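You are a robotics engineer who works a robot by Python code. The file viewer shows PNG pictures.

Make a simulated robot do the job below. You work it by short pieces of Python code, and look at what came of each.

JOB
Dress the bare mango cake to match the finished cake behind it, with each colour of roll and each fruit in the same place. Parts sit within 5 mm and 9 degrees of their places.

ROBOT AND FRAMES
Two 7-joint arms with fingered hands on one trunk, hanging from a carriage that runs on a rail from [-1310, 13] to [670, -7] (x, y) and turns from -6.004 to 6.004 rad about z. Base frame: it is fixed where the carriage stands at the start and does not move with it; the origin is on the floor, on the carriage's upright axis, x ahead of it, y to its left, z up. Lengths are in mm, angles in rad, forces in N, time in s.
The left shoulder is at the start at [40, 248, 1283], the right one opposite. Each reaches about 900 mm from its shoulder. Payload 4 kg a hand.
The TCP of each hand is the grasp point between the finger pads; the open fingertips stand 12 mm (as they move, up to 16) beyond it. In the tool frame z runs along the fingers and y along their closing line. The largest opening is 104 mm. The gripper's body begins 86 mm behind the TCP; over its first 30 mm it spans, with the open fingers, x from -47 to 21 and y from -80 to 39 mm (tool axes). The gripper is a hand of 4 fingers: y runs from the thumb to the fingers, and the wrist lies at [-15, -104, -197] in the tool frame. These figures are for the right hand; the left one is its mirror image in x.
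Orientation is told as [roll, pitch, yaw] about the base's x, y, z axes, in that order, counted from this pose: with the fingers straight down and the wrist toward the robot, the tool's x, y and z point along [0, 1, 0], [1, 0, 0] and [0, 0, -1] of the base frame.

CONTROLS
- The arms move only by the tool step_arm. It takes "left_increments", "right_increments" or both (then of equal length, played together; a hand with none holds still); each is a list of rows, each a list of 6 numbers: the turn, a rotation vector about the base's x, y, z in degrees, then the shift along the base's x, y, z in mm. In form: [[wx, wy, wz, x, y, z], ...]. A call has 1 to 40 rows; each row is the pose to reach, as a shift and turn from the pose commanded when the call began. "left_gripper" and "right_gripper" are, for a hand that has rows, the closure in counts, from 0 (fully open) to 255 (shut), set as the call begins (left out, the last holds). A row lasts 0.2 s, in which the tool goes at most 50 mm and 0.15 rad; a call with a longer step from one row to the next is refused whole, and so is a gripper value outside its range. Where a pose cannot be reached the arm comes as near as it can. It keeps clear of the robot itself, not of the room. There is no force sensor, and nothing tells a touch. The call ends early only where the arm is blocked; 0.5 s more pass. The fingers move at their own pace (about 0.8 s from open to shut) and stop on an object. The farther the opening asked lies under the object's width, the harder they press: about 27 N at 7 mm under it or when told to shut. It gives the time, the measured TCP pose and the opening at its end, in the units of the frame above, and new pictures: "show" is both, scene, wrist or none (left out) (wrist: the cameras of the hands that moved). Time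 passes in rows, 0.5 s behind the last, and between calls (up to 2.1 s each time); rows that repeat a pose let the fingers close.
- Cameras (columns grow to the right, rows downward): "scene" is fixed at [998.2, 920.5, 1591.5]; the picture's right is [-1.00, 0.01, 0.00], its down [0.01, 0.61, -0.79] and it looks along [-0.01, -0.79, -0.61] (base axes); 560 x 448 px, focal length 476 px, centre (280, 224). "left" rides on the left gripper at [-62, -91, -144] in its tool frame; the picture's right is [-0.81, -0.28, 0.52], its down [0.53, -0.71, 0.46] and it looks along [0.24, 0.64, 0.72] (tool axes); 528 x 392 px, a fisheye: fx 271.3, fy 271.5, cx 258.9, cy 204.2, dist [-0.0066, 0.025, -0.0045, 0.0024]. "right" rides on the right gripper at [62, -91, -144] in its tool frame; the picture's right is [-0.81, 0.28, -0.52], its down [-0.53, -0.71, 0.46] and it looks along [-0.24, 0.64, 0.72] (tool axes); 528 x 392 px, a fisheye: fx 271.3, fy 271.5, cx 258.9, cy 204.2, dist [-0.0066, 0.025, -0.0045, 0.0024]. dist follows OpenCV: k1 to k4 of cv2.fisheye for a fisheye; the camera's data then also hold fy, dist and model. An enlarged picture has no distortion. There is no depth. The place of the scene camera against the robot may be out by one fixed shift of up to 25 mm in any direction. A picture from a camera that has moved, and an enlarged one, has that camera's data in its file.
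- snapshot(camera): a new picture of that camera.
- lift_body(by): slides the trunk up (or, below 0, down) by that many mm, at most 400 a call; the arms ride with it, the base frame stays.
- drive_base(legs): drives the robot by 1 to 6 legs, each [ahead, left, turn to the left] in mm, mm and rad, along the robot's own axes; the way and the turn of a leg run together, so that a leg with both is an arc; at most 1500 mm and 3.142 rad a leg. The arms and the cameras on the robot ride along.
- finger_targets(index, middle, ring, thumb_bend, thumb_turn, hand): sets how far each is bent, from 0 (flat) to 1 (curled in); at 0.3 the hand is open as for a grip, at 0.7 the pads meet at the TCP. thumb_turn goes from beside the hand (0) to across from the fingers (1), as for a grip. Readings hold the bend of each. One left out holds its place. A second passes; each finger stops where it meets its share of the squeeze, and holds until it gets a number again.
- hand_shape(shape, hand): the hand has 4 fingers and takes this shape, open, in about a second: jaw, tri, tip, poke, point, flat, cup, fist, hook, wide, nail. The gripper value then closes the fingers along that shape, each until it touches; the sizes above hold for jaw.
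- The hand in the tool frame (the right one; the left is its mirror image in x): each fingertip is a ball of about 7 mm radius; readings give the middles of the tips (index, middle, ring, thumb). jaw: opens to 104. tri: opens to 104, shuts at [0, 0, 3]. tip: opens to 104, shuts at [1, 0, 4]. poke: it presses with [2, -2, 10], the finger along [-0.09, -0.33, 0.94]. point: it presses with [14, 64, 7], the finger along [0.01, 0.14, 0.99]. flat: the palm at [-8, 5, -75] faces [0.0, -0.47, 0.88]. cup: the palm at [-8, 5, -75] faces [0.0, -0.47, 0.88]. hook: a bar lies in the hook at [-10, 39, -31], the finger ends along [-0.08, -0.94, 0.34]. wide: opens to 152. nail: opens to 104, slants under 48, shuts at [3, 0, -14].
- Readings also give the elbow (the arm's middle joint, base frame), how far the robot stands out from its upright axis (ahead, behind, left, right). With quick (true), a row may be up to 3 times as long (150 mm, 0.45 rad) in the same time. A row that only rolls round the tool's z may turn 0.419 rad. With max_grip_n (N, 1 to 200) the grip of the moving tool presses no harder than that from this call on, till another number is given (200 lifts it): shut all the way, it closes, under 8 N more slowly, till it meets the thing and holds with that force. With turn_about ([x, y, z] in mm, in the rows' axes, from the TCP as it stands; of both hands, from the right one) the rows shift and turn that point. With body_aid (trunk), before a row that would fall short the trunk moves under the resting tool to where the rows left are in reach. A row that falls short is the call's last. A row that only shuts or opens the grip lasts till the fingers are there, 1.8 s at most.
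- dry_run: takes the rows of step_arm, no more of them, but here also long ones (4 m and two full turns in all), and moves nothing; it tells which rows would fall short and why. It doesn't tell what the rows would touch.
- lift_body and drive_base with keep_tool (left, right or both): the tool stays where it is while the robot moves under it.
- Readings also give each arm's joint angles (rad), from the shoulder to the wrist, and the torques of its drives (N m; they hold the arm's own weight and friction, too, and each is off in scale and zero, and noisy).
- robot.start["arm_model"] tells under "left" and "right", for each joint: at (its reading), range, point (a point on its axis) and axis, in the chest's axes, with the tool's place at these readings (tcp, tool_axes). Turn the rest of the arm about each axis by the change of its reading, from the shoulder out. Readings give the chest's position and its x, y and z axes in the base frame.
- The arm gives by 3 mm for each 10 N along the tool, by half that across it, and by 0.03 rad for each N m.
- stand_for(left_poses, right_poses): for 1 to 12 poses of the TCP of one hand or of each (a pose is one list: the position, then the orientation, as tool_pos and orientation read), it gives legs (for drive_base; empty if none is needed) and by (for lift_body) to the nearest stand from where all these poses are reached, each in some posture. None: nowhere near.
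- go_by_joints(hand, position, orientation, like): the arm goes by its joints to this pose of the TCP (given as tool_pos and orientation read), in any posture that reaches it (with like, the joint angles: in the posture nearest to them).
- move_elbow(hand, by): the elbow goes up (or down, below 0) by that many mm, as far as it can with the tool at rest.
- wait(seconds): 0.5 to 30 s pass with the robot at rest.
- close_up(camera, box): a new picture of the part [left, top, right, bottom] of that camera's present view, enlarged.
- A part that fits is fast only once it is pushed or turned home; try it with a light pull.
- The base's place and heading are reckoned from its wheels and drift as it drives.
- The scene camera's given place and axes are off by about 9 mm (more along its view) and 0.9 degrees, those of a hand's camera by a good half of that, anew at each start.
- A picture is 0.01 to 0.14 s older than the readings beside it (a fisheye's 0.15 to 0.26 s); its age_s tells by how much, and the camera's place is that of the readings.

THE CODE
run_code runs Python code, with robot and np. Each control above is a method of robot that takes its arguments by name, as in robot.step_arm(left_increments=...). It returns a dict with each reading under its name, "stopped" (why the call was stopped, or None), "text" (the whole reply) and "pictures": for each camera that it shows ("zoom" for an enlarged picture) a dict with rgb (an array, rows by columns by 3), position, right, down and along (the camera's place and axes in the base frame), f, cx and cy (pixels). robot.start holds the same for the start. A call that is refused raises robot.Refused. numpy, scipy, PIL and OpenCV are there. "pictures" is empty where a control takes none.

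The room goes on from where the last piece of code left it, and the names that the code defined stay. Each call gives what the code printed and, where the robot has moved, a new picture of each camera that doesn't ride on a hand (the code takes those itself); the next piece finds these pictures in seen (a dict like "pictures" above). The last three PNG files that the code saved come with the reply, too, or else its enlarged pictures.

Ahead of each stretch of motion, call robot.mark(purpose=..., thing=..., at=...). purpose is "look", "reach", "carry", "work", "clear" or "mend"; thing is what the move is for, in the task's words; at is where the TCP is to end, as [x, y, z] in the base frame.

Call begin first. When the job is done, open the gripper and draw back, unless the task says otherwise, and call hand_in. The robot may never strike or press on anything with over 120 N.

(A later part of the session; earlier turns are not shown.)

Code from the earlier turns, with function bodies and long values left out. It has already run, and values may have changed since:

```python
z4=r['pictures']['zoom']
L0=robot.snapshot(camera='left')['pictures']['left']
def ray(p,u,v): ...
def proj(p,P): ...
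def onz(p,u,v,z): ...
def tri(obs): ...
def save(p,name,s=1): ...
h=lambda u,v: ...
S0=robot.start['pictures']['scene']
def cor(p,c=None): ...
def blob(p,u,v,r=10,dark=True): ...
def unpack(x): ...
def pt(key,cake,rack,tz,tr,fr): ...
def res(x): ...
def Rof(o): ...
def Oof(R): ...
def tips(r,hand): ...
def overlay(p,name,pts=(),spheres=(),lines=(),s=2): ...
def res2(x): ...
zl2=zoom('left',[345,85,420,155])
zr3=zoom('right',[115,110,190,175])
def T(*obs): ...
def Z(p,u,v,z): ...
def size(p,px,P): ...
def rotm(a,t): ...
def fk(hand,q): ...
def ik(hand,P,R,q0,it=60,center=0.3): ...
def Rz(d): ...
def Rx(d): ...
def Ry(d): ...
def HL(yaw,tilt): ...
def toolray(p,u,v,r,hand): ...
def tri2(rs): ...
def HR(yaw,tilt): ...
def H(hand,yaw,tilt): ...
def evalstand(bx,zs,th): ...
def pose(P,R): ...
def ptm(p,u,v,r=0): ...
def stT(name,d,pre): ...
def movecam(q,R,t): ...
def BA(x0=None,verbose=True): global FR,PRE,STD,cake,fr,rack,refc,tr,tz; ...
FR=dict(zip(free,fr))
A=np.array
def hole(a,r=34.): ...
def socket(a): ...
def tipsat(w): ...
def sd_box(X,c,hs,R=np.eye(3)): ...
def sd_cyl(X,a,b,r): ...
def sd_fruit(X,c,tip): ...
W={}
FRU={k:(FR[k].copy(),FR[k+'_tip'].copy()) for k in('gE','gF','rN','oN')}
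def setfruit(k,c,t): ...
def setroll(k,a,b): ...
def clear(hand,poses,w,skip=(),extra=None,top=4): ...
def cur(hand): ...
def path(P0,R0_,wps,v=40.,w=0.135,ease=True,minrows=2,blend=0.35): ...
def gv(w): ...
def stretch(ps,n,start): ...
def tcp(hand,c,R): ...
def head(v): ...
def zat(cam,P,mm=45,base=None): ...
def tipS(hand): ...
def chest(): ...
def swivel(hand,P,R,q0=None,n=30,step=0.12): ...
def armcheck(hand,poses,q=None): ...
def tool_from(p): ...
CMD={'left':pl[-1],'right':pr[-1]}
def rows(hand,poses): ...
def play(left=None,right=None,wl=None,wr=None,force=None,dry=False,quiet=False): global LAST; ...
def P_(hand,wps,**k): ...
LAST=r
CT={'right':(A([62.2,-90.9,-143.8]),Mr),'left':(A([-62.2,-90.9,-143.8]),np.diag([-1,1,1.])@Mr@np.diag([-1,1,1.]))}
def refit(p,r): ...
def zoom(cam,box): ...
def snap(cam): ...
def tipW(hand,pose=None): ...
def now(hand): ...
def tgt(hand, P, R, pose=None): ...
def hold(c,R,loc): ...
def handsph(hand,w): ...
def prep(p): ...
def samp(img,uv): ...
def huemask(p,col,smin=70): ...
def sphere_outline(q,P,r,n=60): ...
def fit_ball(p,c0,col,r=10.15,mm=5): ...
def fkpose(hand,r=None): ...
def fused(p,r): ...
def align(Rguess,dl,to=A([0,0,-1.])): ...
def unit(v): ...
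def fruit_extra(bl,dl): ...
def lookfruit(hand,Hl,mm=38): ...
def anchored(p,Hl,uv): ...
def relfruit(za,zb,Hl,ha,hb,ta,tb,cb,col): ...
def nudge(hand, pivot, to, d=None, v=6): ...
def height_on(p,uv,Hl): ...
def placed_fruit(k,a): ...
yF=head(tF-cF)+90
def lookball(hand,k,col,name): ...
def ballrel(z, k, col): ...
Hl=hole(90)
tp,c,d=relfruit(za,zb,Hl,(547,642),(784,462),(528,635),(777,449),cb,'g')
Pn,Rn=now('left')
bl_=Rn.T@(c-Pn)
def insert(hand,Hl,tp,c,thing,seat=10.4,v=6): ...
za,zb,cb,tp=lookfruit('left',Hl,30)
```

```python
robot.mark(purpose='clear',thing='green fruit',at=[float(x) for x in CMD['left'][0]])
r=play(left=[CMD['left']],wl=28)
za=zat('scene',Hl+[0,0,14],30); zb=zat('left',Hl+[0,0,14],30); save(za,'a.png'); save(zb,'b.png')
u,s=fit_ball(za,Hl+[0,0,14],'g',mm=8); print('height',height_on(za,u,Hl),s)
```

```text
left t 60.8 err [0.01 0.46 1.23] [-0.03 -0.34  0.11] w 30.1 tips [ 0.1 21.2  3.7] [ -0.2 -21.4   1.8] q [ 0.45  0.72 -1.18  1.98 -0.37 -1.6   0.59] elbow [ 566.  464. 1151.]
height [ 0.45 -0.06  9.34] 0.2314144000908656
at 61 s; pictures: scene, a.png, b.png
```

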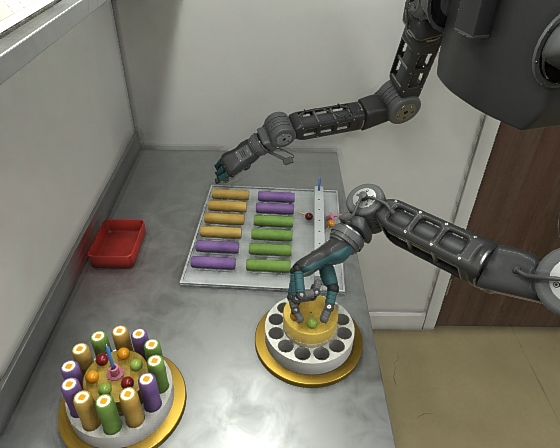

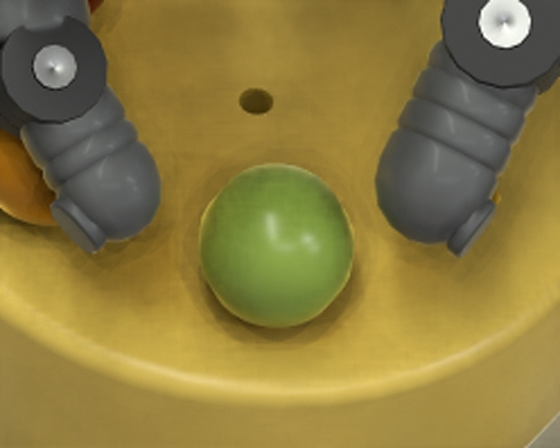

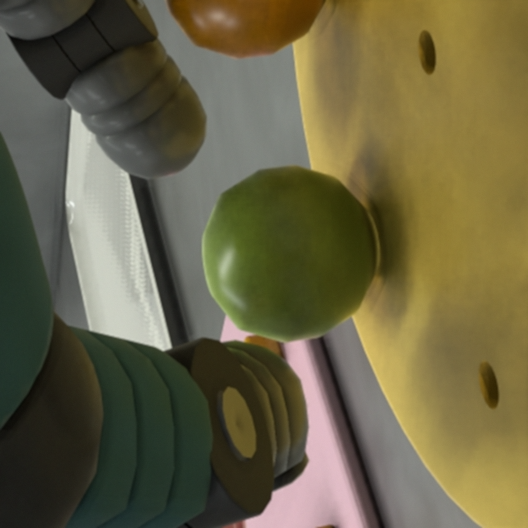

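```python
placed_fruit('gE',90)
def armsph(hand,P,R,q0=None,w=30):
    C,Ax=chest(); q,e,m,pts=ik(hand,Ax@(P-C),Ax@R,A(LAST[hand+'_joint angles']) if q0 is None else q0,it=25,center=0.03); pw=pts@Ax+C
    S=handsph(hand,w); X=np.c_[S[:,:3]@R.T+P,S[:,3]]
    F_=np.c_[[pw[3]*(1-s)+pw[5]*s for s in np.linspace(0,1,8)],[68,55,48,45,45,45,45,55]]
    return np.vstack([X,F_]),q,e,m
def gap(S1,S2): return float((np.linalg.norm(S1[:,None,:3]-S2[None,:,:3],axis=2)-S1[:,None,3]-S2[None,:,3]).min())
def fakecam(hand,P,R):
    t,Mt=CT[hand]; p={k:L0[k] for k in('f','fy','cx','cy','dist','model')}; p['cam']=hand; p['position']=P+R@t; p['right'],p['down'],p['along']=(R@Mt).T; return cor(p)
def los(o,X,S,back=3):
    d=X-o; L=np.linalg.norm(d); d/=L; t=np.clip((S[:,:3]-o)@d,35,L-back); return float((np.linalg.norm(S[:,:3]-o-np.outer(t,d),axis=1)-S[:,3]).min())
SC=cor(S0)['position']
zc_,_=lookball('right','gF','g','b.png'); cb=ballrel(zc_,'gF','g'); Pn,Rn=zc_['tool']; br_=Rn.T@(cb-Pn); dr_=Rn.T@unit(FRU['gF'][1]-FRU['gF'][0]); print(br_,dr_)
Hl=hole(210); cF=FRU['gF'][0]
for yaw in(0,30,60):
    Rp=align(HR(yaw,-34),dr_); gp=hold(Hl+[0,0,39],Rp,br_)
    pr=P_('right',[hold(cF+[-5,8,45],HR(yF,36),br_),hold(A([1010,-60,1010]),HR((yF+yaw)/2,5),br_),hold(Hl+[4,-25,70],HR(yaw,-30),br_),gp])
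    print(yaw,len(pr),clear('right',pr[1:]+[hold(Hl+[0,0,12],Rp,br_)],18,top=2),armcheck('right',pr),play(right=pr+[hold(Hl+[0,0,12],Rp,br_)],dry=True)['text'][:200])
    if yaw==0: SR,qR,_,_=armsph('right',*gp,q0=armcheck.q)
for P,yw,tl_ in[([830,430,1030],0,20),([830,440,1030],-20,20),([850,460,1020],-20,0),([820,470,1010],0,0),([830,470,1010],10,30),([860,480,1010],-10,25),([800,480,1000],20,10)]:
    P=A(P,float); R=HL(yw,tl_); SL,q,e,m=armsph('left',P,R); cam=fakecam('left',P,R)
    print(P,yw,tl_,'ik %.1f %.2f'%(e,m),'gap %.0f'%gap(SL,SR),'uv',proj(cam,Hl),'los %.0f %.0f scene %.0f'%(los(cam['position'],Hl,SL[:-10]),los(cam['position'],Hl,SR),los(SC,Hl,SL)),cam['position'].round())
```

```text
right gF score 0.59 seen-model [2.68 0.22 0.  ] ball in tool [ 0.   -0.01  5.08]
[ 0.74 -1.17  3.2 ] [-0.57 -0.    0.82]
0 19 [(2.9, 'cake', 'row18', 's1'), (18.5, 'prN', 'row18', 's10')] arm clear [('wall', 34), ('table', 140)] margin 0.03 err 0.0 elbow [ 588. -111. 1083.] q [-0.09 -0.34 -0.76  1.65 -0.6  -0.99  1.22] right hand would fall short: row 16, 17, 18, 19, 20 (row 16: the arm would meet the robot's body; short by 14.0 mm and 0.035 rad; the last pose is in reach with the trunk moved by -150.0 mm; with body
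30 19 [(2.9, 'cake', 'row18', 's1'), (8.6, 'prN', 'row18', 's29')] arm clear [('wall', 31), ('table', 140)] margin 0.11 err 0.0 elbow [ 637. -123. 1076.] q [ 0.04 -0.27 -0.62  1.63  0.08 -1.01  0.5 ] right hand would fall short: row 18, 19, 20 (row 18: the arm would meet the robot's body; short by 7.0 mm and 0.017 rad; the last pose is in reach with the trunk moved by 100.0 mm; with body_aid the r
60 19 [(-8.0, 'prN', 'row18', 's42'), (2.9, 'cake', 'row18', 's1')] arm clear [('wall', 26), ('table', 140)] margin 0.17 err 0.0 elbow [ 718. -114. 1093.] q [ 0.31 -0.23 -0.57  1.4   0.62 -1.2  -0.03] every row is in reach
right fingertips at the last pose, as now bent (base frame): [[899.0, 331.0, 952.0], [915.0, 286.0, 989.0], [929.0, 275.0, 986.0], [873.0, 284.0, 953.0]]
[ 830.  430. 1030.] 0 20 ik 0.0 0.13 gap 27 uv [393.65 127.32] los 37 0 scene 32 [ 733.  320. 1141.]
[ 830.  440. 1030.] -20 20 ik 0.0 0.18 gap 86 uv [356.7  116.94] los 36 7 scene 37 [ 701.  370. 1141.]
[ 850.  460. 1020.] -20 0 ik 0.0 0.47 gap 127 uv [371.5  142.84] los 37 12 scene 16 [ 736.  432. 1162.]
[ 820.  470. 1010.] 0 0 ik 0.0 0.33 gap 104 uv [404.97 132.  ] los 38 9 scene 49 [ 723.  405. 1152.]
[ 830.  470. 1010.] 10 30 ik 0.0 0.22 gap 24 uv [440.49  59.26] los 38 2 scene 27 [ 756.  328. 1100.]
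[ 860.  480. 1010.] -10 25 ik 0.0 0.31 gap 71 uv [414.3   65.13] los 37 9 scene 10 [ 744.  380. 1111.]
[ 800.  480. 1000.] 20 10 ik 0.0 0.22 gap 56 uv [463.04 104.95] los 39 5 scene 65 [ 739.  363. 1128.]
at 61 s; pictures: scene, b.png
```

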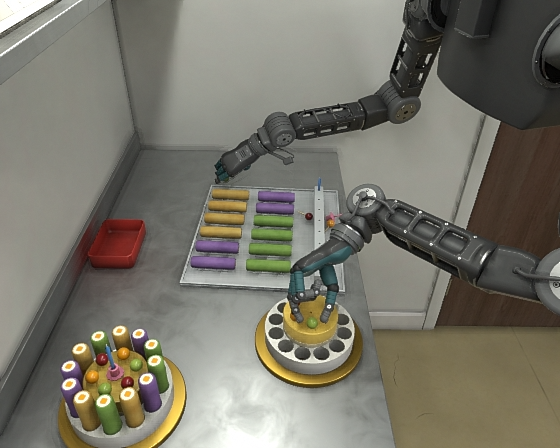

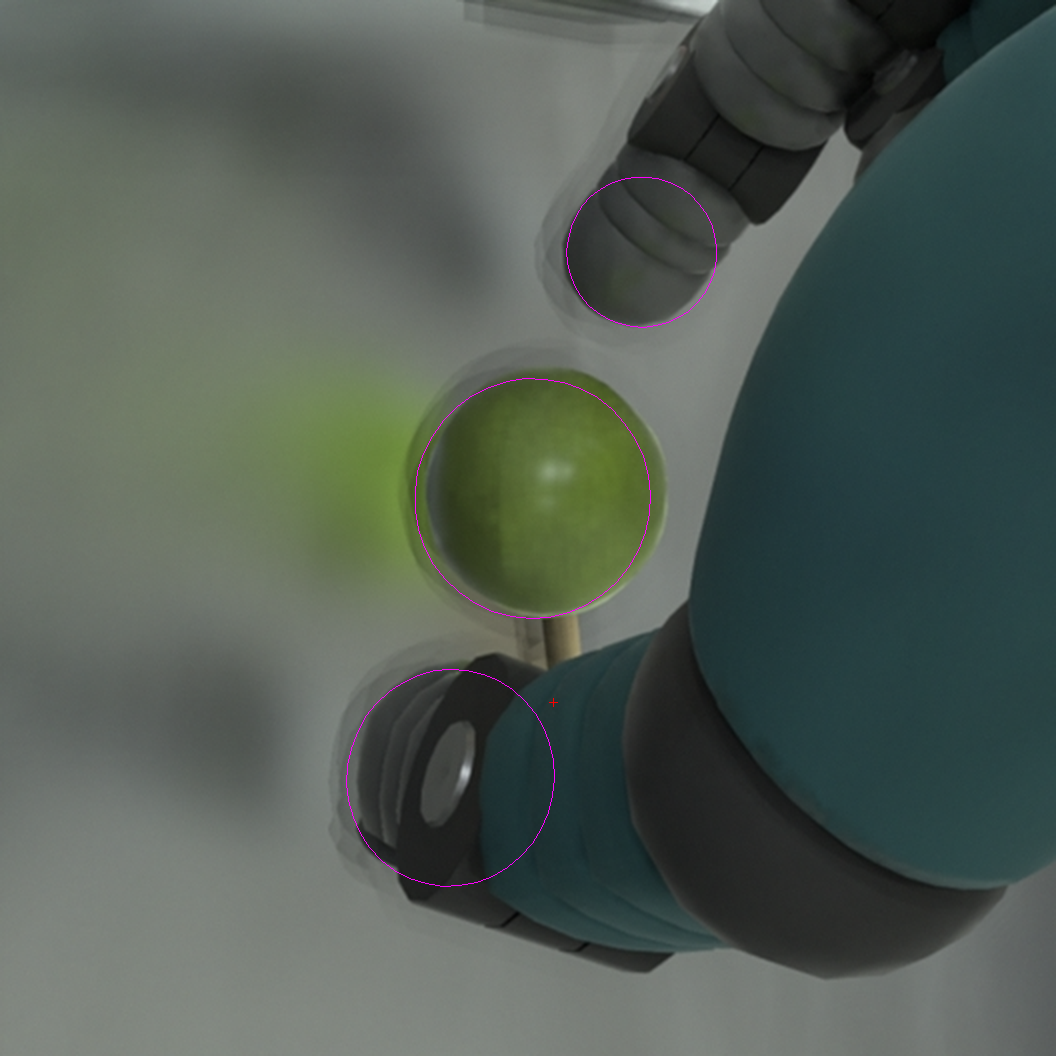

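```python
for yaw in(40,45,50,60):
    Rp=align(HR(yaw,-34),dr_); gp=hold(Hl+[0,0,39],Rp,br_)
    pr=P_('right',[hold(cF+[0,18,45],HR(yF,40),br_),hold(A([1060,-120,985]),HR(yF,25),br_),hold(A([960,130,1020]),HR(yaw,-15),br_),hold(Hl+[4,-20,68],HR(yaw,-31),br_),gp])
    print(yaw,len(pr),clear('right',pr[1:],18,top=2,extra=fruit_extra(br_,dr_)),[clear('right',[hold(Hl+[0,0,z],Rp,br_)],28,top=1)[0][:2] for z in(12,17,21)],armcheck('right',pr),play(right=pr+[hold(Hl+[0,0,14],Rp,br_)],dry=True)['text'][:100])
    if yaw==45: SR,qR,_,_=armsph('right',*gp,q0=armcheck.q); print('scene los',los(SC,Hl,SR))
for P,yw,tl_ in[([830,440,1030],-20,20),([850,460,1020],-20,0),([830,460,1010],-15,5),([820,470,1010],0,0),([830,450,990],-30,10),([840,470,990],-25,25),([830,470,980],-20,35)]:
    P=A(P,float); R=HL(yw,tl_); SL,q,e,m=armsph('left',P,R); cam=fakecam('left',P,R)
    print(P,yw,tl_,'ik %.1f %.2f'%(e,m),'gap %.0f'%gap(SL,SR),'uv',proj(cam,Hl),'los %.0f %.0f scene %.0f'%(los(cam['position'],Hl,SL[:-10]),los(cam['position'],Hl,SR),los(SC,Hl,SL)),cam['position'].round())
```

```text
40 19 [(2.3, 'cake', 'row17', 's79'), (23.3, 'prN', 'row17', 's42')] [(3.1, 'cake'), (6.2, 'prN'), (8.8, 'prN')] arm clear [('wall', 42), ('table', 136)] margin 0.11 err 0.0 elbow [ 655. -116. 1080.] q [ 0.1  -0.28 -0.56  1.58  0.26 -1.07  0.27] right hand would fall short: row 20 (row 20: the arm would meet the other arm; short by 21.0 mm and 
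45 19 [(2.3, 'cake', 'row17', 's79'), (21.3, 'prN', 'row17', 's42')] [(-0.5, 'prN'), (2.7, 'prN'), (5.7, 'prN')] arm clear [('wall', 42), ('table', 136)] margin 0.11 err 0.0 elbow [ 667. -114. 1082.] q [ 0.14 -0.28 -0.55  1.54  0.35 -1.11  0.18] right hand would fall short: row 20 (row 20: the arm would meet the other arm; short by 14.0 mm and 
scene los 11.019006250249518
50 19 [(2.3, 'cake', 'row17', 's79'), (19.7, 'prN', 'row17', 's42')] [(-4.1, 'prN'), (-0.3, 'prN'), (3.1, 'prN')] arm clear [('wall', 42), ('table', 136)] margin 0.11 err 0.0 elbow [ 680. -111. 1085.] q [ 0.19 -0.28 -0.53  1.5   0.43 -1.15  0.09] right hand would fall short: row 20 (row 20: the arm would meet the robot's body; short by 4.0 mm an
60 19 [(2.3, 'cake', 'row17', 's79'), (18.2, 'prN', 'row17', 's42')] [(-8.0, 'prN'), (-3.3, 'prN'), (0.5, 'prN')] arm clear [('wall', 42), ('table', 136)] margin 0.12 err 0.0 elbow [ 707. -104. 1094.] q [ 0.28 -0.28 -0.51  1.4   0.57 -1.22 -0.07] every row is in reach
right fingertips at the last pose, as now bent (base frame): [[899.0, 331.0, 9
[ 830.  440. 1030.] -20 20 ik 0.0 0.18 gap 105 uv [356.7  116.94] los 36 20 scene 37 [ 701.  370. 1141.]
[ 850.  460. 1020.] -20 0 ik 0.0 0.47 gap 118 uv [371.5  142.84] los 37 24 scene 16 [ 736.  432. 1162.]
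[ 830.  460. 1010.] -15 5 ik 0.0 0.36 gap 122 uv [368.5 121.3] los 36 23 scene 36 [ 716.  411. 1146.]
[ 820.  470. 1010.] 0 0 ik 0.0 0.33 gap 142 uv [404.97 132.  ] los 38 22 scene 49 [ 723.  405. 1152.]
[830. 450. 990.] -30 10 ik 0.0 0.40 gap 102 uv [319.5  109.61] los 34 26 scene 36 [ 701.  422. 1118.]
[840. 470. 990.] -25 25 ik 0.0 0.32 gap 108 uv [337.32  63.15] los 34 26 scene 36 [ 702.  403. 1091.]
[830. 470. 980.] -20 35 ik 0.0 0.26 gap 100 uv [318.62  34.24] los 33 27 scene 46 [ 692.  377. 1059.]
at 61 s; pictures: scene
```

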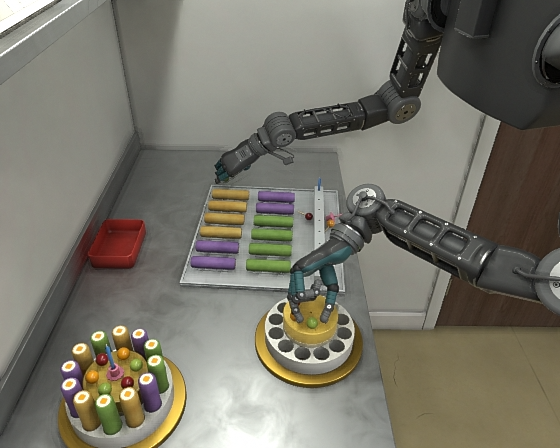

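```python
def pad(ps,n,front=None): return ([front]*(n-len(ps))+ps) if front is not None else ps+[ps[-1]]*(n-len(ps))
yaw=57; Rp=align(HR(yaw,-34),dr_); gp=hold(Hl+[0,0,40],Rp,br_)
pr=P_('right',[hold(cF+[0,18,45],HR(yF,40),br_),hold(A([1060,-120,985]),HR(yF,25),br_),hold(A([960,130,1020]),HR(yaw,-15),br_),hold(Hl+[4,-20,68],HR(yaw,-31),br_),gp])
Pc,Rc=CMD['left']; pl=P_('left',[(Pc+[-3,3,35],Rc),(A([830,460,1005.]),HL(-20,12))]); print(len(pl),clear('left',pl,31),armcheck('left',pl))
pl=pad(pl,len(pr))
qL=qR=None; gs=[]
for a,b in zip(pl,pr):
    SL,qL,_,_=armsph('left',*a,q0=qL); SR,qR,_,_=armsph('right',*b,q0=qR); gs.append(round(gap(SL,SR)))
print(gs)
d=play(left=pl+[pl[-1]],right=pr+[hold(Hl+[0,0,20],Rp,br_)],dry=True); assert d['text'].startswith('every'),d['text']
robot.mark(purpose='reach',thing='green fruit',at=[float(x) for x in CMD['right'][0]])
r=play(right=[CMD['right']],wr=0,force=10); assert 8<r['right_width']<22
ft=A(r['right_fingertips']); W.pop('gF')
robot.mark(purpose='carry',thing='green fruit',at=[float(x) for x in hold(Hl+[0,0,22],Rp,br_)[0]])
r=play(left=pl,right=pr)
bl_,dl_=br_,dr_
za,zb,cb,tp=lookfruit('right',Hl,36); zo=zat('left',(cb+Hl)/2,36); overlay(zo,'c.png',spheres=[(cb,10)],pts=[tp,Hl])
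```

```text
9 [(16.3, 'poN', 'row0', 's10'), (17.2, 'pgE', 'row0', 's1'), (29.8, 'cake', 'row0', 's1'), (31.3, 'prN', 'row0', 's8')] arm clear [('cake', 147), ('rack', 177)] margin 0.24 err 0.0 elbow [ 433.  565. 1379.] q [ 0.32  1.61 -0.91  2.19  0.77 -0.47  0.34]
[376, 381, 386, 391, 397, 407, 421, 426, 403, 371, 339, 306, 270, 233, 197, 161, 130, 114, 110]
right t 62.5 err [ 0.32 -0.21  0.78] [ 0.13 -0.19  0.27] w 17.1 tips [ 1.1 13.5  4.3] [  0.9 -17.3   3.4] q [-0.18  0.36 -0.01  1.72 -0.   -0.66 -0.5 ] elbow [ 632. -350. 1076.]
left t 66.8 err [-1.3 -0.1  2.3] [-0.15  0.18 -0.05] w 28.4 tips [ 0.1 21.2  3.7] [  0.2 -21.6   3.1] q [ 0.32  1.62 -0.92  2.19  0.79 -0.46  0.33] elbow [ 433.  565. 1378.]
right t 66.8 err [0.17 1.07 0.18] [-0.07 -0.24 -0.05] w 13.6 tips [ 1.1 13.5  4.3] [  0.6 -16.    3.1] q [ 0.53  0.03 -0.95  1.43  0.85 -0.95  0.32] elbow [ 796. -172. 1110.]
predicted tip - hole [0.54 1.34 4.42]
at 67 s; pictures: scene, a.png, b.png, c.png
```

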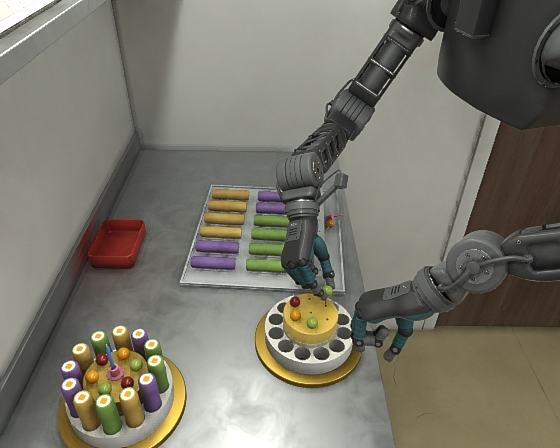

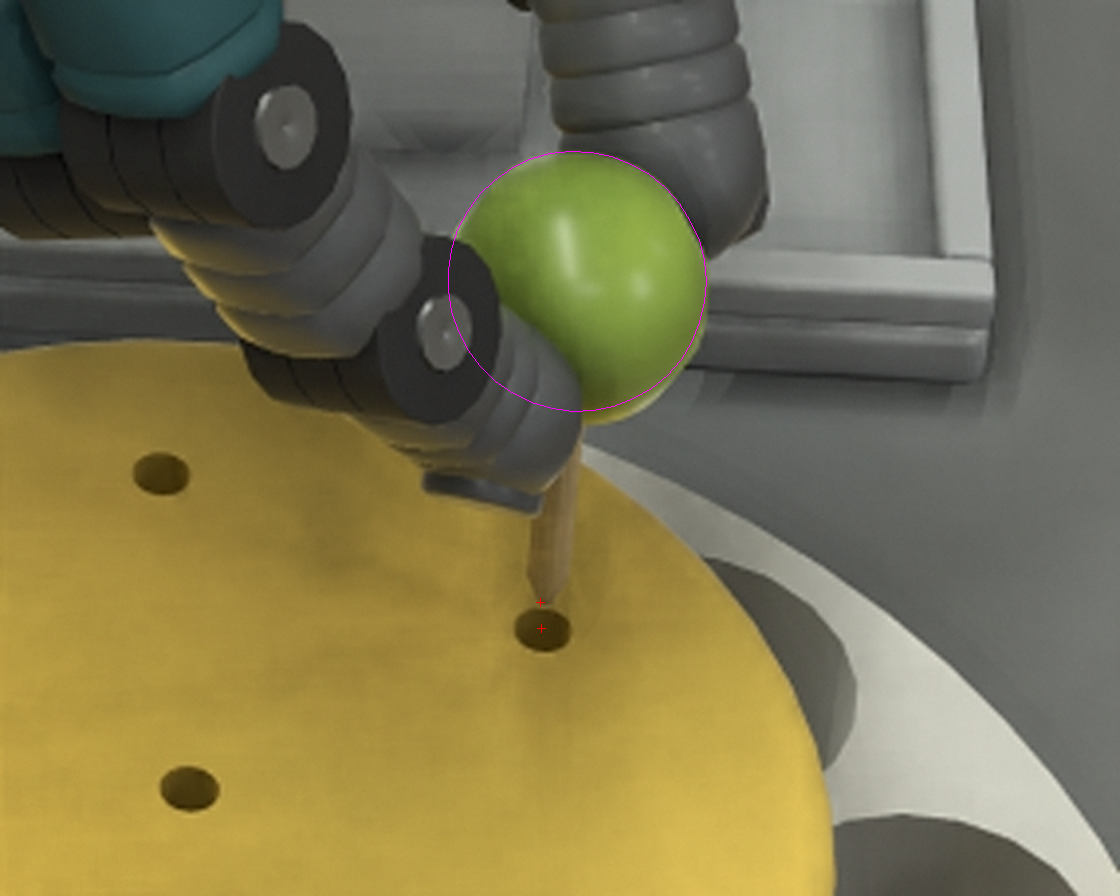

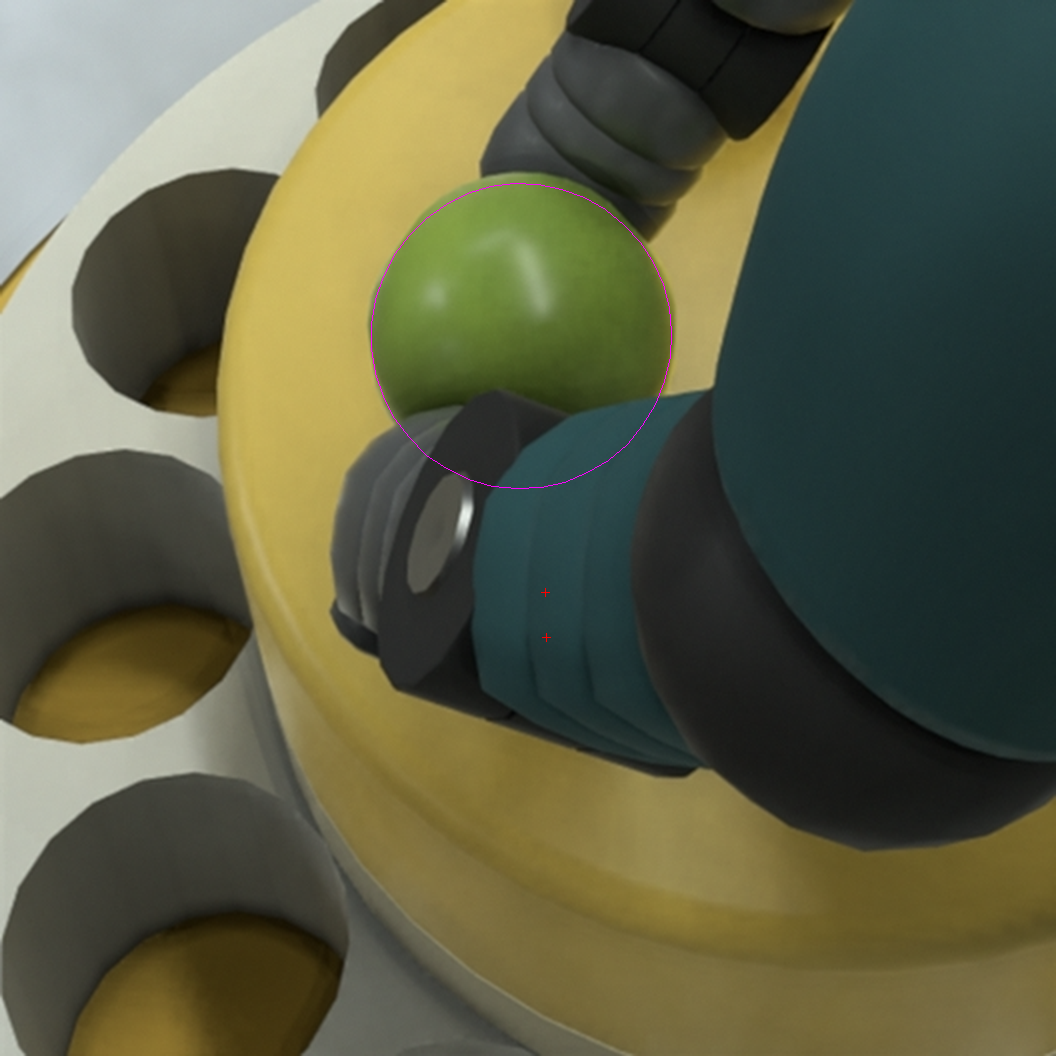

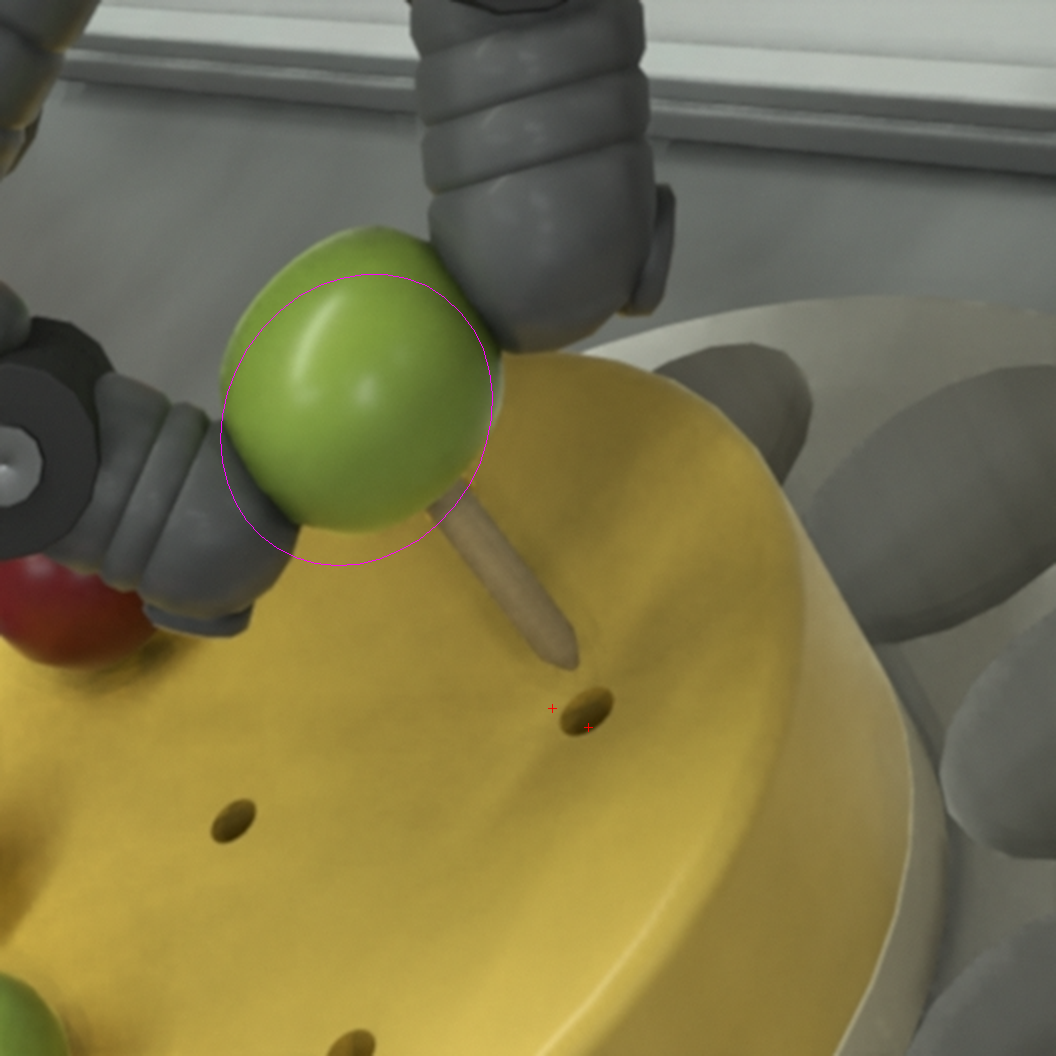

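```python
tp,c,d=relfruit(za,zo,Hl,(543,630),(587,711),(547,604),(575,669),cb,'g')
Pn,Rn=now('right'); bl_=Rn.T@(c-Pn); dl_=Rn.T@d
r=play(right=P_('right',[nudge('right',tp,Hl+[0,0,1.0],d)],v=6))
za,zb,cb,tp=lookfruit('right',Hl,30); zo=zat('left',(cb+Hl)/2,30); overlay(zo,'b.png',spheres=[(cb,10)],pts=[tp,Hl])
```

```text
tip-hole [ 0.08 -0.75  3.34] [0.8, 0.8] ball-hole [ 0.57  0.28 40.27] [0.8, 0.8] scores 0.43 0.38 len 36.9 tilt 1.8
right t 67.7 err [-0.62  0.22  0.05] [ 0.04 -0.32 -0.22] w 14.0 tips [ 1.1 13.5  4.3] [  0.7 -15.7   3.2] q [ 0.52  0.04 -0.95  1.44  0.85 -0.92  0.3 ] elbow [ 793. -177. 1108.]
predicted tip - hole [-0.57 -0.69  1.35]
at 68 s; pictures: scene, a.png, b.png
```

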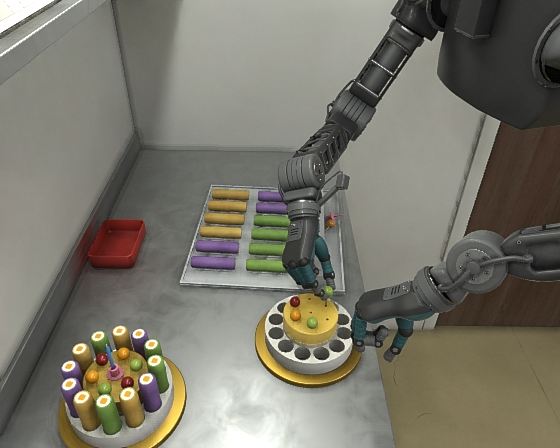

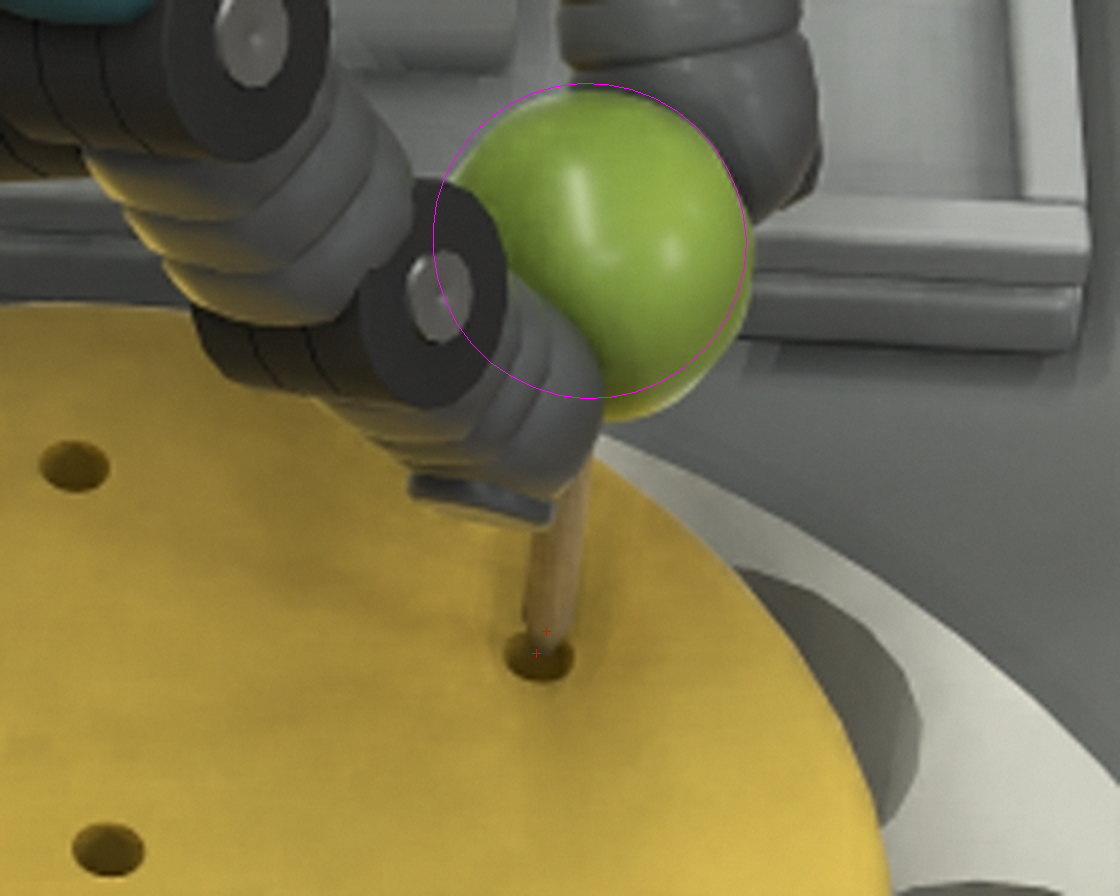

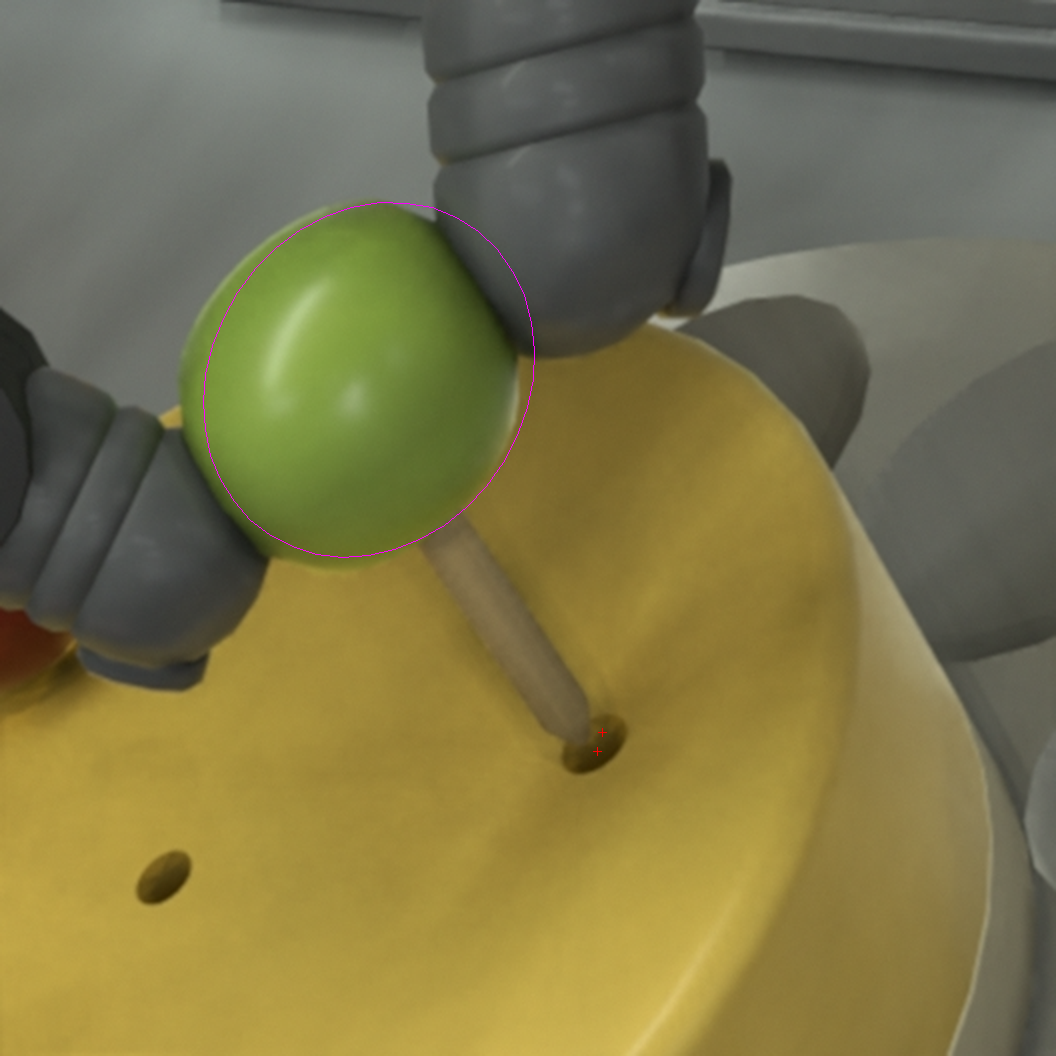

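```python
tp,c,d=relfruit(za,zo,Hl,(539,656),(595,744),(546,654),(584,745),cb,'g')
Pn,Rn=now('right'); bl_=Rn.T@(c-Pn)
print([(z,clear('right',[hold(Hl+[0,0,z],Rn,bl_)],28,top=1)[0][:2]) for z in(18,20,22,24)])
insert('right',Hl,tp,c,'green fruit: push its pick into the cake',seat=22.5)
za=zat('scene',Hl+[0,0,14],30); zo=zat('left',Hl+[0,0,14],30); save(za,'a.png'); save(zo,'b.png')
```

```text
tip-hole [-0.29  0.86  1.14] [0.0, 0.0] ball-hole [-0.66  0.68 38.05] [0.1, 0.1] scores 0.39 0.32 len 36.9 tilt 0.6
[(18, (-1.3, 'prN')), (20, (0.6, 'prN')), (22, (2.4, 'prN')), (24, (4.4, 'prN'))]
right t 69.1 err [1.19 1.47 0.49] [ 0.04 -0.32 -0.22] w 14.0 tips [ 1.1 13.5  4.3] [  0.7 -15.7   3.2] q [ 0.51  0.04 -0.95  1.41  0.86 -0.89  0.26] elbow [ 792. -179. 1107.]
at 69 s; pictures: scene, a.png, b.png
```

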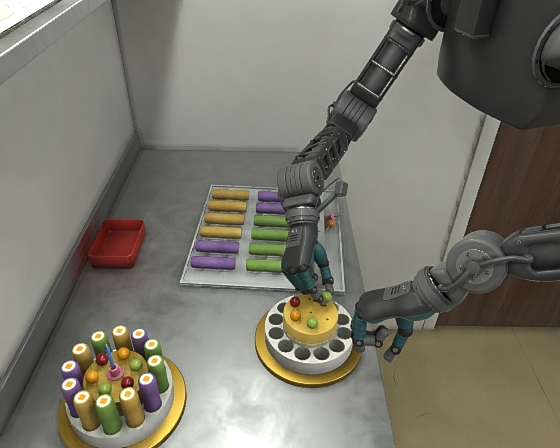

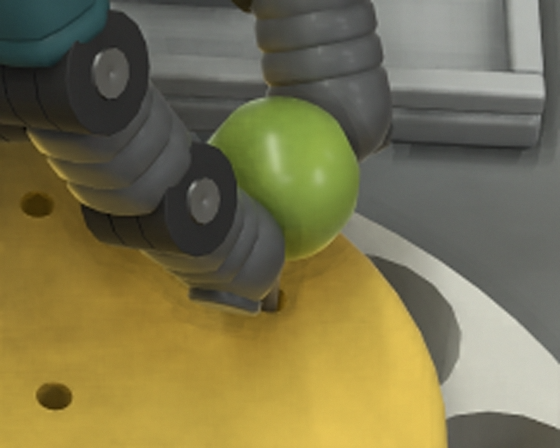

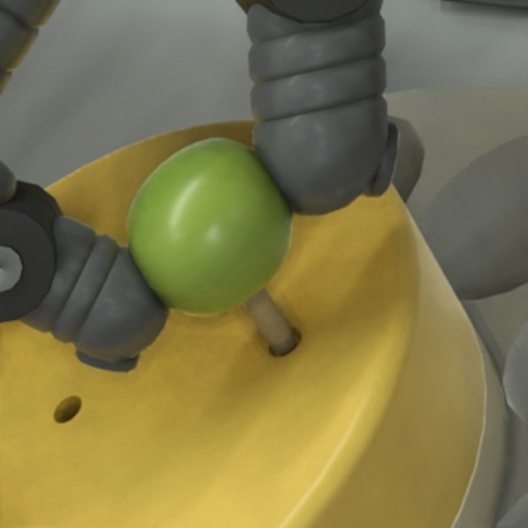

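```python
robot.mark(purpose='clear',thing='green fruit',at=[float(x) for x in CMD['right'][0]+[0,0,35]])
r=play(right=[CMD['right']],wr=26)
zo=zat('left',Hl+[0,0,14],30); save(zo,'b.png'); placed_fruit('gF',210)
HT=FR['hold_tip'].copy(); HROOT=T((z4,305,299),(zl2,*h(513,537)),(zr3,*h(547,579)))[0]; HAX=unit(HT-HROOT); print(HT,HROOT,HAX,np.linalg.norm(HT-HROOT),FR['oT'])
setfruit('oT',FR['oT'],T((zl2,*h(175,681)),(zr3,*h(355,363)))[0])
cH=HROOT+16*HAX; yH=head(HAX)-90; print(cH,yH)
for tl_ in(0,15,30):
    RH=HR(yH,tl_); gH=tcp('right',cH,RH); Pc,Rc=CMD['right']
    pr=P_('right',[(Pc+[0,-5,40],Rc),tcp('right',[850,100,990],HR(72,-10)),tcp('right',cH+[0,8,55],RH),tcp('right',cH+[0,0,14],RH)])
    print(tl_,len(pr),clear('right',pr,27,top=2),clear('right',[gH],22),armcheck('right',pr+[gH]),play(right=pr+[gH],dry=True)['text'][:90])
```

```text
right t 70.2 err [1.49 1.27 0.39] [ 0.04 -0.32 -0.22] w 26.2 tips [-0.1 21.3  3.6] [  0.2 -20.1   3.2] q [ 0.5   0.04 -0.95  1.41  0.86 -0.89  0.26] elbow [ 792. -179. 1107.]
[804.56 -56.46 893.06] [828.42 -58.77 882.  ] [-0.9   0.09  0.42] 26.39556386224431 [838.42 -35.92 877.08]
[813.96 -57.37 888.7 ] 84.465676085969
0 13 [(13.1, 'holder', 'row12', 's1'), (17.0, 'oT', 'row12', 's0')] [(6.4, 'holder', 'row0', 's1'), (7.9, 'rim', 'row0', 's1'), (8.9, 'oT', 'row0', 's0'), (13.6, 'floor', 'row0', 's1')] arm clear [('wall', -98), ('rack', 141)] margin 0.18 err 0.0 elbow [ 740. -485. 1208.] q [ 0.16  1.07 -1.08  2.22  0.69 -0.66 -0.15] every row is in reach
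right fingertips at the last pose, as now bent (base frame): [[816.0
15 13 [(13.1, 'holder', 'row12', 's1'), (16.9, 'oT', 'row12', 's0')] [(6.4, 'holder', 'row0', 's1'), (7.8, 'rim', 'row0', 's0'), (8.8, 'oT', 'row0', 's0'), (13.5, 'floor', 'row0', 's0')] arm clear [('wall', -100), ('rack', 151)] margin 0.10 err 0.0 elbow [ 721. -488. 1201.] q [ 0.06  1.06 -1.12  2.29  0.13 -0.68  0.1 ] every row is in reach
right fingertips at the last pose, as now bent (base frame): [[816.0
30 15 [(13.1, 'holder', 'row14', 's1'), (16.8, 'oT', 'row14', 's0')] [(6.4, 'holder', 'row0', 's1'), (7.7, 'rim', 'row0', 's0'), (8.7, 'oT', 'row0', 's0'), (13.4, 'floor', 'row0', 's0')] arm clear [('wall', -97), ('rack', 151)] margin 0.07 err 0.0 elbow [ 703. -484. 1189.] q [-0.02  1.02 -1.2   2.29 -0.4  -0.76  0.29] every row is in reach
right fingertips at the last pose, as now bent (base frame): [[816.0
at 70 s; pictures: scene, b.png
```

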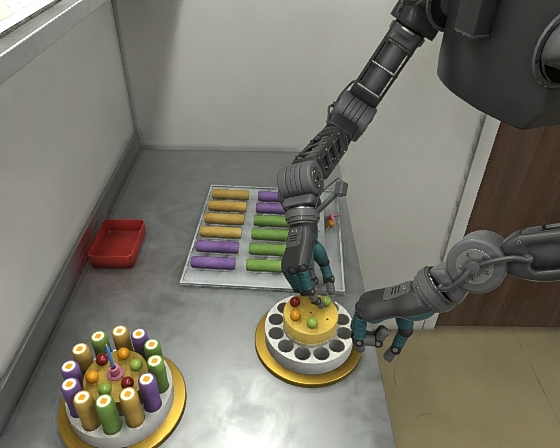

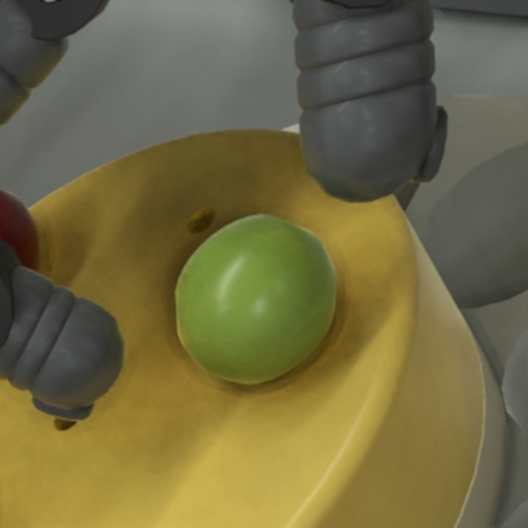

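```python
for q,e,m,pw in swivel('right',*tcp('right',cH,HR(yH,10)),q0=A([0.1,1.06,-1.1,2.25,0.3,-0.67,0]))[::3]:
    if pw[3][2]<1200: print('  elbow',pw[3].round(),q,round(m,2))
for tl_ in(0,-15,-30,-40):
    RH=HR(yH-180,tl_); gH=tcp('right',cH,RH); Pc,Rc=CMD['right']
    pr=P_('right',[(Pc+[0,-5,40],Rc),tcp('right',[870,90,995],HR(-10,-25)),tcp('right',cH+[0,8,65],RH),tcp('right',cH+[0,0,14],RH)])
    print(tl_,len(pr),clear('right',pr,27,top=2),clear('right',[gH],22,top=3),armcheck('right',pr+[gH]),play(right=pr+[gH],dry=True)['text'][:120])
```

```text
elbow [ 716. -487. 1198.] [ 0.02  1.05 -1.02  2.27  0.34 -0.68 -0.03] 0.24
  elbow [ 680. -483. 1180.] [-0.18  0.97 -0.81  2.27  0.41 -0.72 -0.21] 0.24
  elbow [ 636. -471. 1159.] [-0.35  0.85 -0.61  2.27  0.47 -0.79 -0.41] 0.24
  elbow [ 585. -446. 1139.] [-0.48  0.68 -0.45  2.27  0.51 -0.87 -0.62] 0.24
  elbow [ 533. -405. 1122.] [-0.58  0.48 -0.31  2.27  0.53 -0.98 -0.84] 0.24
  elbow [ 488. -348. 1112.] [-0.64  0.25 -0.2   2.27  0.53 -1.09 -1.06] 0.24
  elbow [ 454. -281. 1111.] [-0.68  0.01 -0.1   2.27  0.49 -1.2  -1.28] 0.24
  elbow [ 436. -207. 1120.] [-0.69 -0.23 -0.01  2.27  0.43 -1.3  -1.5 ] 0.17
0 25 [(13.0, 'holder', 'row24', 's1'), (16.9, 'oT', 'row24', 's1')] [(6.4, 'holder', 'row0', 's1'), (7.9, 'rim', 'row0', 's1'), (8.6, 'oT', 'row0', 's1')] arm clear [('wall', 93), ('rack', 145)] margin 0.00 err 14.3 elbow [ 506. -134. 1097.] q [-0.4  -0.37 -0.4   1.9  -1.04 -1.96  2.04] right hand would fall short: row 20, 21, 22, 23, 24, 25, 26 (row 20: the arm would meet the robot's body; short by 15.0 
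-15 24 [(12.9, 'holder', 'row23', 's1'), (16.9, 'oT', 'row23', 's1')] [(6.4, 'holder', 'row0', 's1'), (7.8, 'rim', 'row0', 's1'), (8.7, 'oT', 'row0', 's1')] arm clear [('wall', 92), ('rack', 145)] margin 0.01 err 0.0 elbow [ 492. -179. 1091.] q [-0.47 -0.22 -0.55  1.93 -1.07 -1.88  2.32] right hand would fall short: row 21, 22, 23 (row 21: the arm would meet the robot's body; short by 11.0 mm and 0.105 rad
-30 24 [(12.8, 'holder', 'row23', 's1'), (16.8, 'oT', 'row23', 's1')] [(6.4, 'holder', 'row0', 's1'), (7.7, 'rim', 'row0', 's1'), (8.7, 'oT', 'row0', 's1')] arm clear [('wall', 92), ('rack', 145)] margin 0.13 err 0.0 elbow [ 478. -206. 1094.] q [-0.52 -0.15 -0.65  1.89 -1.19 -1.78  2.58] every row is in reach
right fingertips at the last pose, as now bent (base frame): [[811.0, -79.0, 888.0], [779.0, -49.0
-40 24 [(12.7, 'holder', 'row23', 's1'), (16.8, 'oT', 'row23', 's1')] [(6.4, 'holder', 'row0', 's1'), (7.6, 'rim', 'row0', 's1'), (8.7, 'oT', 'row0', 's1')] arm clear [('wall', 90), ('table', 143)] margin 0.19 err 0.0 elbow [ 476. -219. 1094.] q [-0.53 -0.1  -0.69  1.84 -1.28 -1.74  2.77] every row is in reach
right fingertips at the last pose, as now bent (base frame): [[811.0, -79.0, 888.0], [773.0, -49.0
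at 70 s; pictures: scene
```

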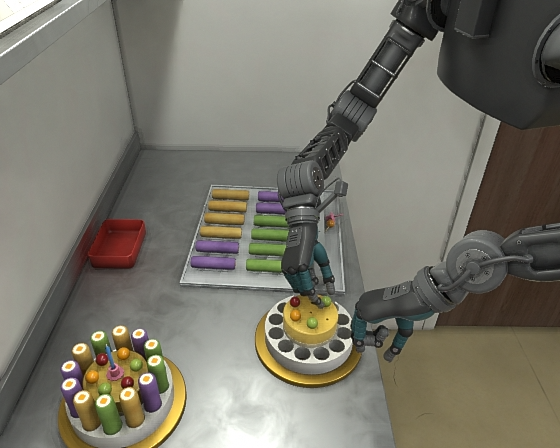

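```python
for hand,y0 in(('right',yH),('left',yH-180)):
  for roll in(0,20,35,50):
    for tl_ in(-20,0,20):
        sg=1 if hand=='right' else -1
        RH=rotm(HAX,np.radians(sg*roll))@H(hand,y0,tl_); gH=tcp(hand,cH,RH); Pc,Rc=CMD[hand]
        pp=P_(hand,[(Pc+[0,-5,40],Rc),tcp(hand,cH+[0,8,65],RH),gH])
        a=armcheck(hand,pp)
        print(hand,roll,tl_,len(pp),'wrist',(RH@A([15*-sg,-104,-197])).round(),[c[:2] for c in clear(hand,[gH],22,top=2)],a[10:95])
```

```text
right 0 -20 14 wrist [  71. -111.  180.] [(5.6, 'rack'), (6.4, 'holder')] [('wall', -83), ('rack', 122)] margin 0.34 err 0.0 elbow [ 737. -468. 1185.] q [ 0.13
right 0 0 14 wrist [   5. -105.  197.] [(6.4, 'holder'), (7.9, 'rim')] [('wall', -98), ('rack', 141)] margin 0.16 err 0.0 elbow [ 735. -485. 1205.] q [ 0.13
right 0 20 14 wrist [-63. -98. 190.] [(6.4, 'holder'), (7.8, 'rim')] [('wall', -100), ('rack', 150)] margin 0.06 err 0.0 elbow [ 717. -487. 1199.] q [ 0.0
right 20 -20 14 wrist [ 88. -39. 201.] [(-4.2, 'rack'), (2.8, 'rim')] [('wall', -30), ('rack', 145)] margin 0.42 err 0.0 elbow [ 781. -418. 1163.] q [ 0.37
right 20 0 14 wrist [ 22. -37. 219.] [(2.6, 'rim'), (6.4, 'holder')] [('wall', -44), ('rack', 151)] margin 0.23 err 0.0 elbow [ 779. -435. 1176.] q [ 0.38
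right 20 20 14 wrist [-46. -42. 214.] [(2.5, 'rim'), (6.4, 'holder')] [('wall', -52), ('rack', 151)] margin 0.11 err 0.0 elbow [ 771. -443. 1179.] q [ 0.36
right 35 -20 14 wrist [ 94.  19. 202.] [(-5.5, 'rack'), (-0.2, 'rim')] [('wall', 19), ('rack', 145)] margin 0.44 err 0.0 elbow [ 816. -371. 1155.] q [ 0.53 
right 35 0 14 wrist [ 28.  18. 221.] [(-0.4, 'rim'), (5.0, 'floor')] [('wall', 6), ('rack', 151)] margin 0.34 err 0.0 elbow [ 817. -385. 1164.] q [ 0.55  
right 35 20 15 wrist [-39.   5. 220.] [(-0.5, 'rim'), (4.9, 'floor')] [('wall', -5), ('rack', 151)] margin 0.19 err 0.0 elbow [ 812. -396. 1169.] q [ 0.56 
right 50 -20 14 wrist [ 93.  76. 188.] [(-3.7, 'rack'), (-1.6, 'rim')] [('wall', 72), ('rack', 130)] margin 0.24 err 0.0 elbow [ 845. -317. 1155.] q [ 0.67 
right 50 0 15 wrist [ 28.  73. 209.] [(-1.8, 'rim'), (2.7, 'floor')] [('wall', 62), ('rack', 151)] margin 0.28 err 0.0 elbow [ 849. -329. 1164.] q [ 0.71 
right 50 20 16 wrist [-38.  52. 214.] [(-1.9, 'rim'), (2.6, 'floor')] [('wall', 49), ('rack', 151)] margin 0.31 err 0.0 elbow [ 848. -342. 1169.] q [ 0.72 
left 0 -20 17 wrist [ 91.  96. 180.] [(5.6, 'rack'), (6.4, 'holder')] [('rack', 123), ('table', 157)] margin 0.21 err 0.0 elbow [ 684.  307. 1122.] q [ 0.6
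left 0 0 17 wrist [ 25. 102. 197.] [(6.4, 'holder'), (7.9, 'rim')] [('rack', 140), ('table', 174)] margin 0.16 err 0.0 elbow [ 654.  344. 1114.] q [ 0.5
left 0 20 17 wrist [-43. 109. 190.] [(6.4, 'holder'), (7.8, 'rim')] [('rack', 154), ('table', 167)] margin 0.10 err 0.0 elbow [ 619.  369. 1107.] q [ 0.4
left 20 -20 18 wrist [ 94.  21. 201.] [(-3.4, 'rack'), (2.9, 'rim')] [('rack', 145), ('table', 178)] margin 0.20 err 0.0 elbow [ 719.  255. 1144.] q [ 0.7
left 20 0 17 wrist [ 28.  32. 219.] [(2.8, 'rim'), (6.4, 'holder')] [('rack', 161), ('cake', 185)] margin 0.15 err 0.0 elbow [ 694.  293. 1127.] q [ 0.66
left 20 20 17 wrist [-38.  50. 214.] [(2.6, 'rim'), (6.4, 'holder')] [('rack', 172), ('table', 191)] margin 0.09 err 0.0 elbow [ 658.  324. 1110.] q [ 0.5
left 35 -20 18 wrist [ 88. -37. 202.] [(-3.3, 'rack'), (0.1, 'rim')] [('rack', 144), ('table', 177)] margin 0.18 err 0.0 elbow [ 733.  205. 1162.] q [ 0.7
left 35 0 18 wrist [ 24. -23. 221.] [(-0.0, 'rim'), (5.2, 'floor')] [('rack', 163), ('cake', 186)] margin 0.15 err 0.0 elbow [ 717.  247. 1141.] q [ 0.72
left 35 20 18 wrist [-40.   3. 220.] [(-0.2, 'rim'), (5.1, 'floor')] [('rack', 176), ('cake', 185)] margin 0.09 err 0.0 elbow [ 685.  285. 1119.] q [ 0.63
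left 50 -20 18 wrist [ 77. -92. 188.] [(-1.1, 'rim'), (-0.1, 'rack')] [('rack', 126), ('table', 159)] margin 0.00 err 9.9 elbow [ 731.  149. 1178.] q [ 0.7
left 50 0 18 wrist [ 13. -77. 209.] [(-1.3, 'rim'), (3.0, 'floor')] [('rack', 151), ('table', 185)] margin 0.15 err 0.0 elbow [ 726.  197. 1155.] q [ 0.7
left 50 20 19 wrist [-47. -44. 214.] [(-1.5, 'rim'), (2.8, 'floor')] [('rack', 171), ('cake', 185)] margin 0.10 err 0.0 elbow [ 704.  243. 1131.] q [ 0.68
at 70 s; pictures: none, as the robot has not moved
```

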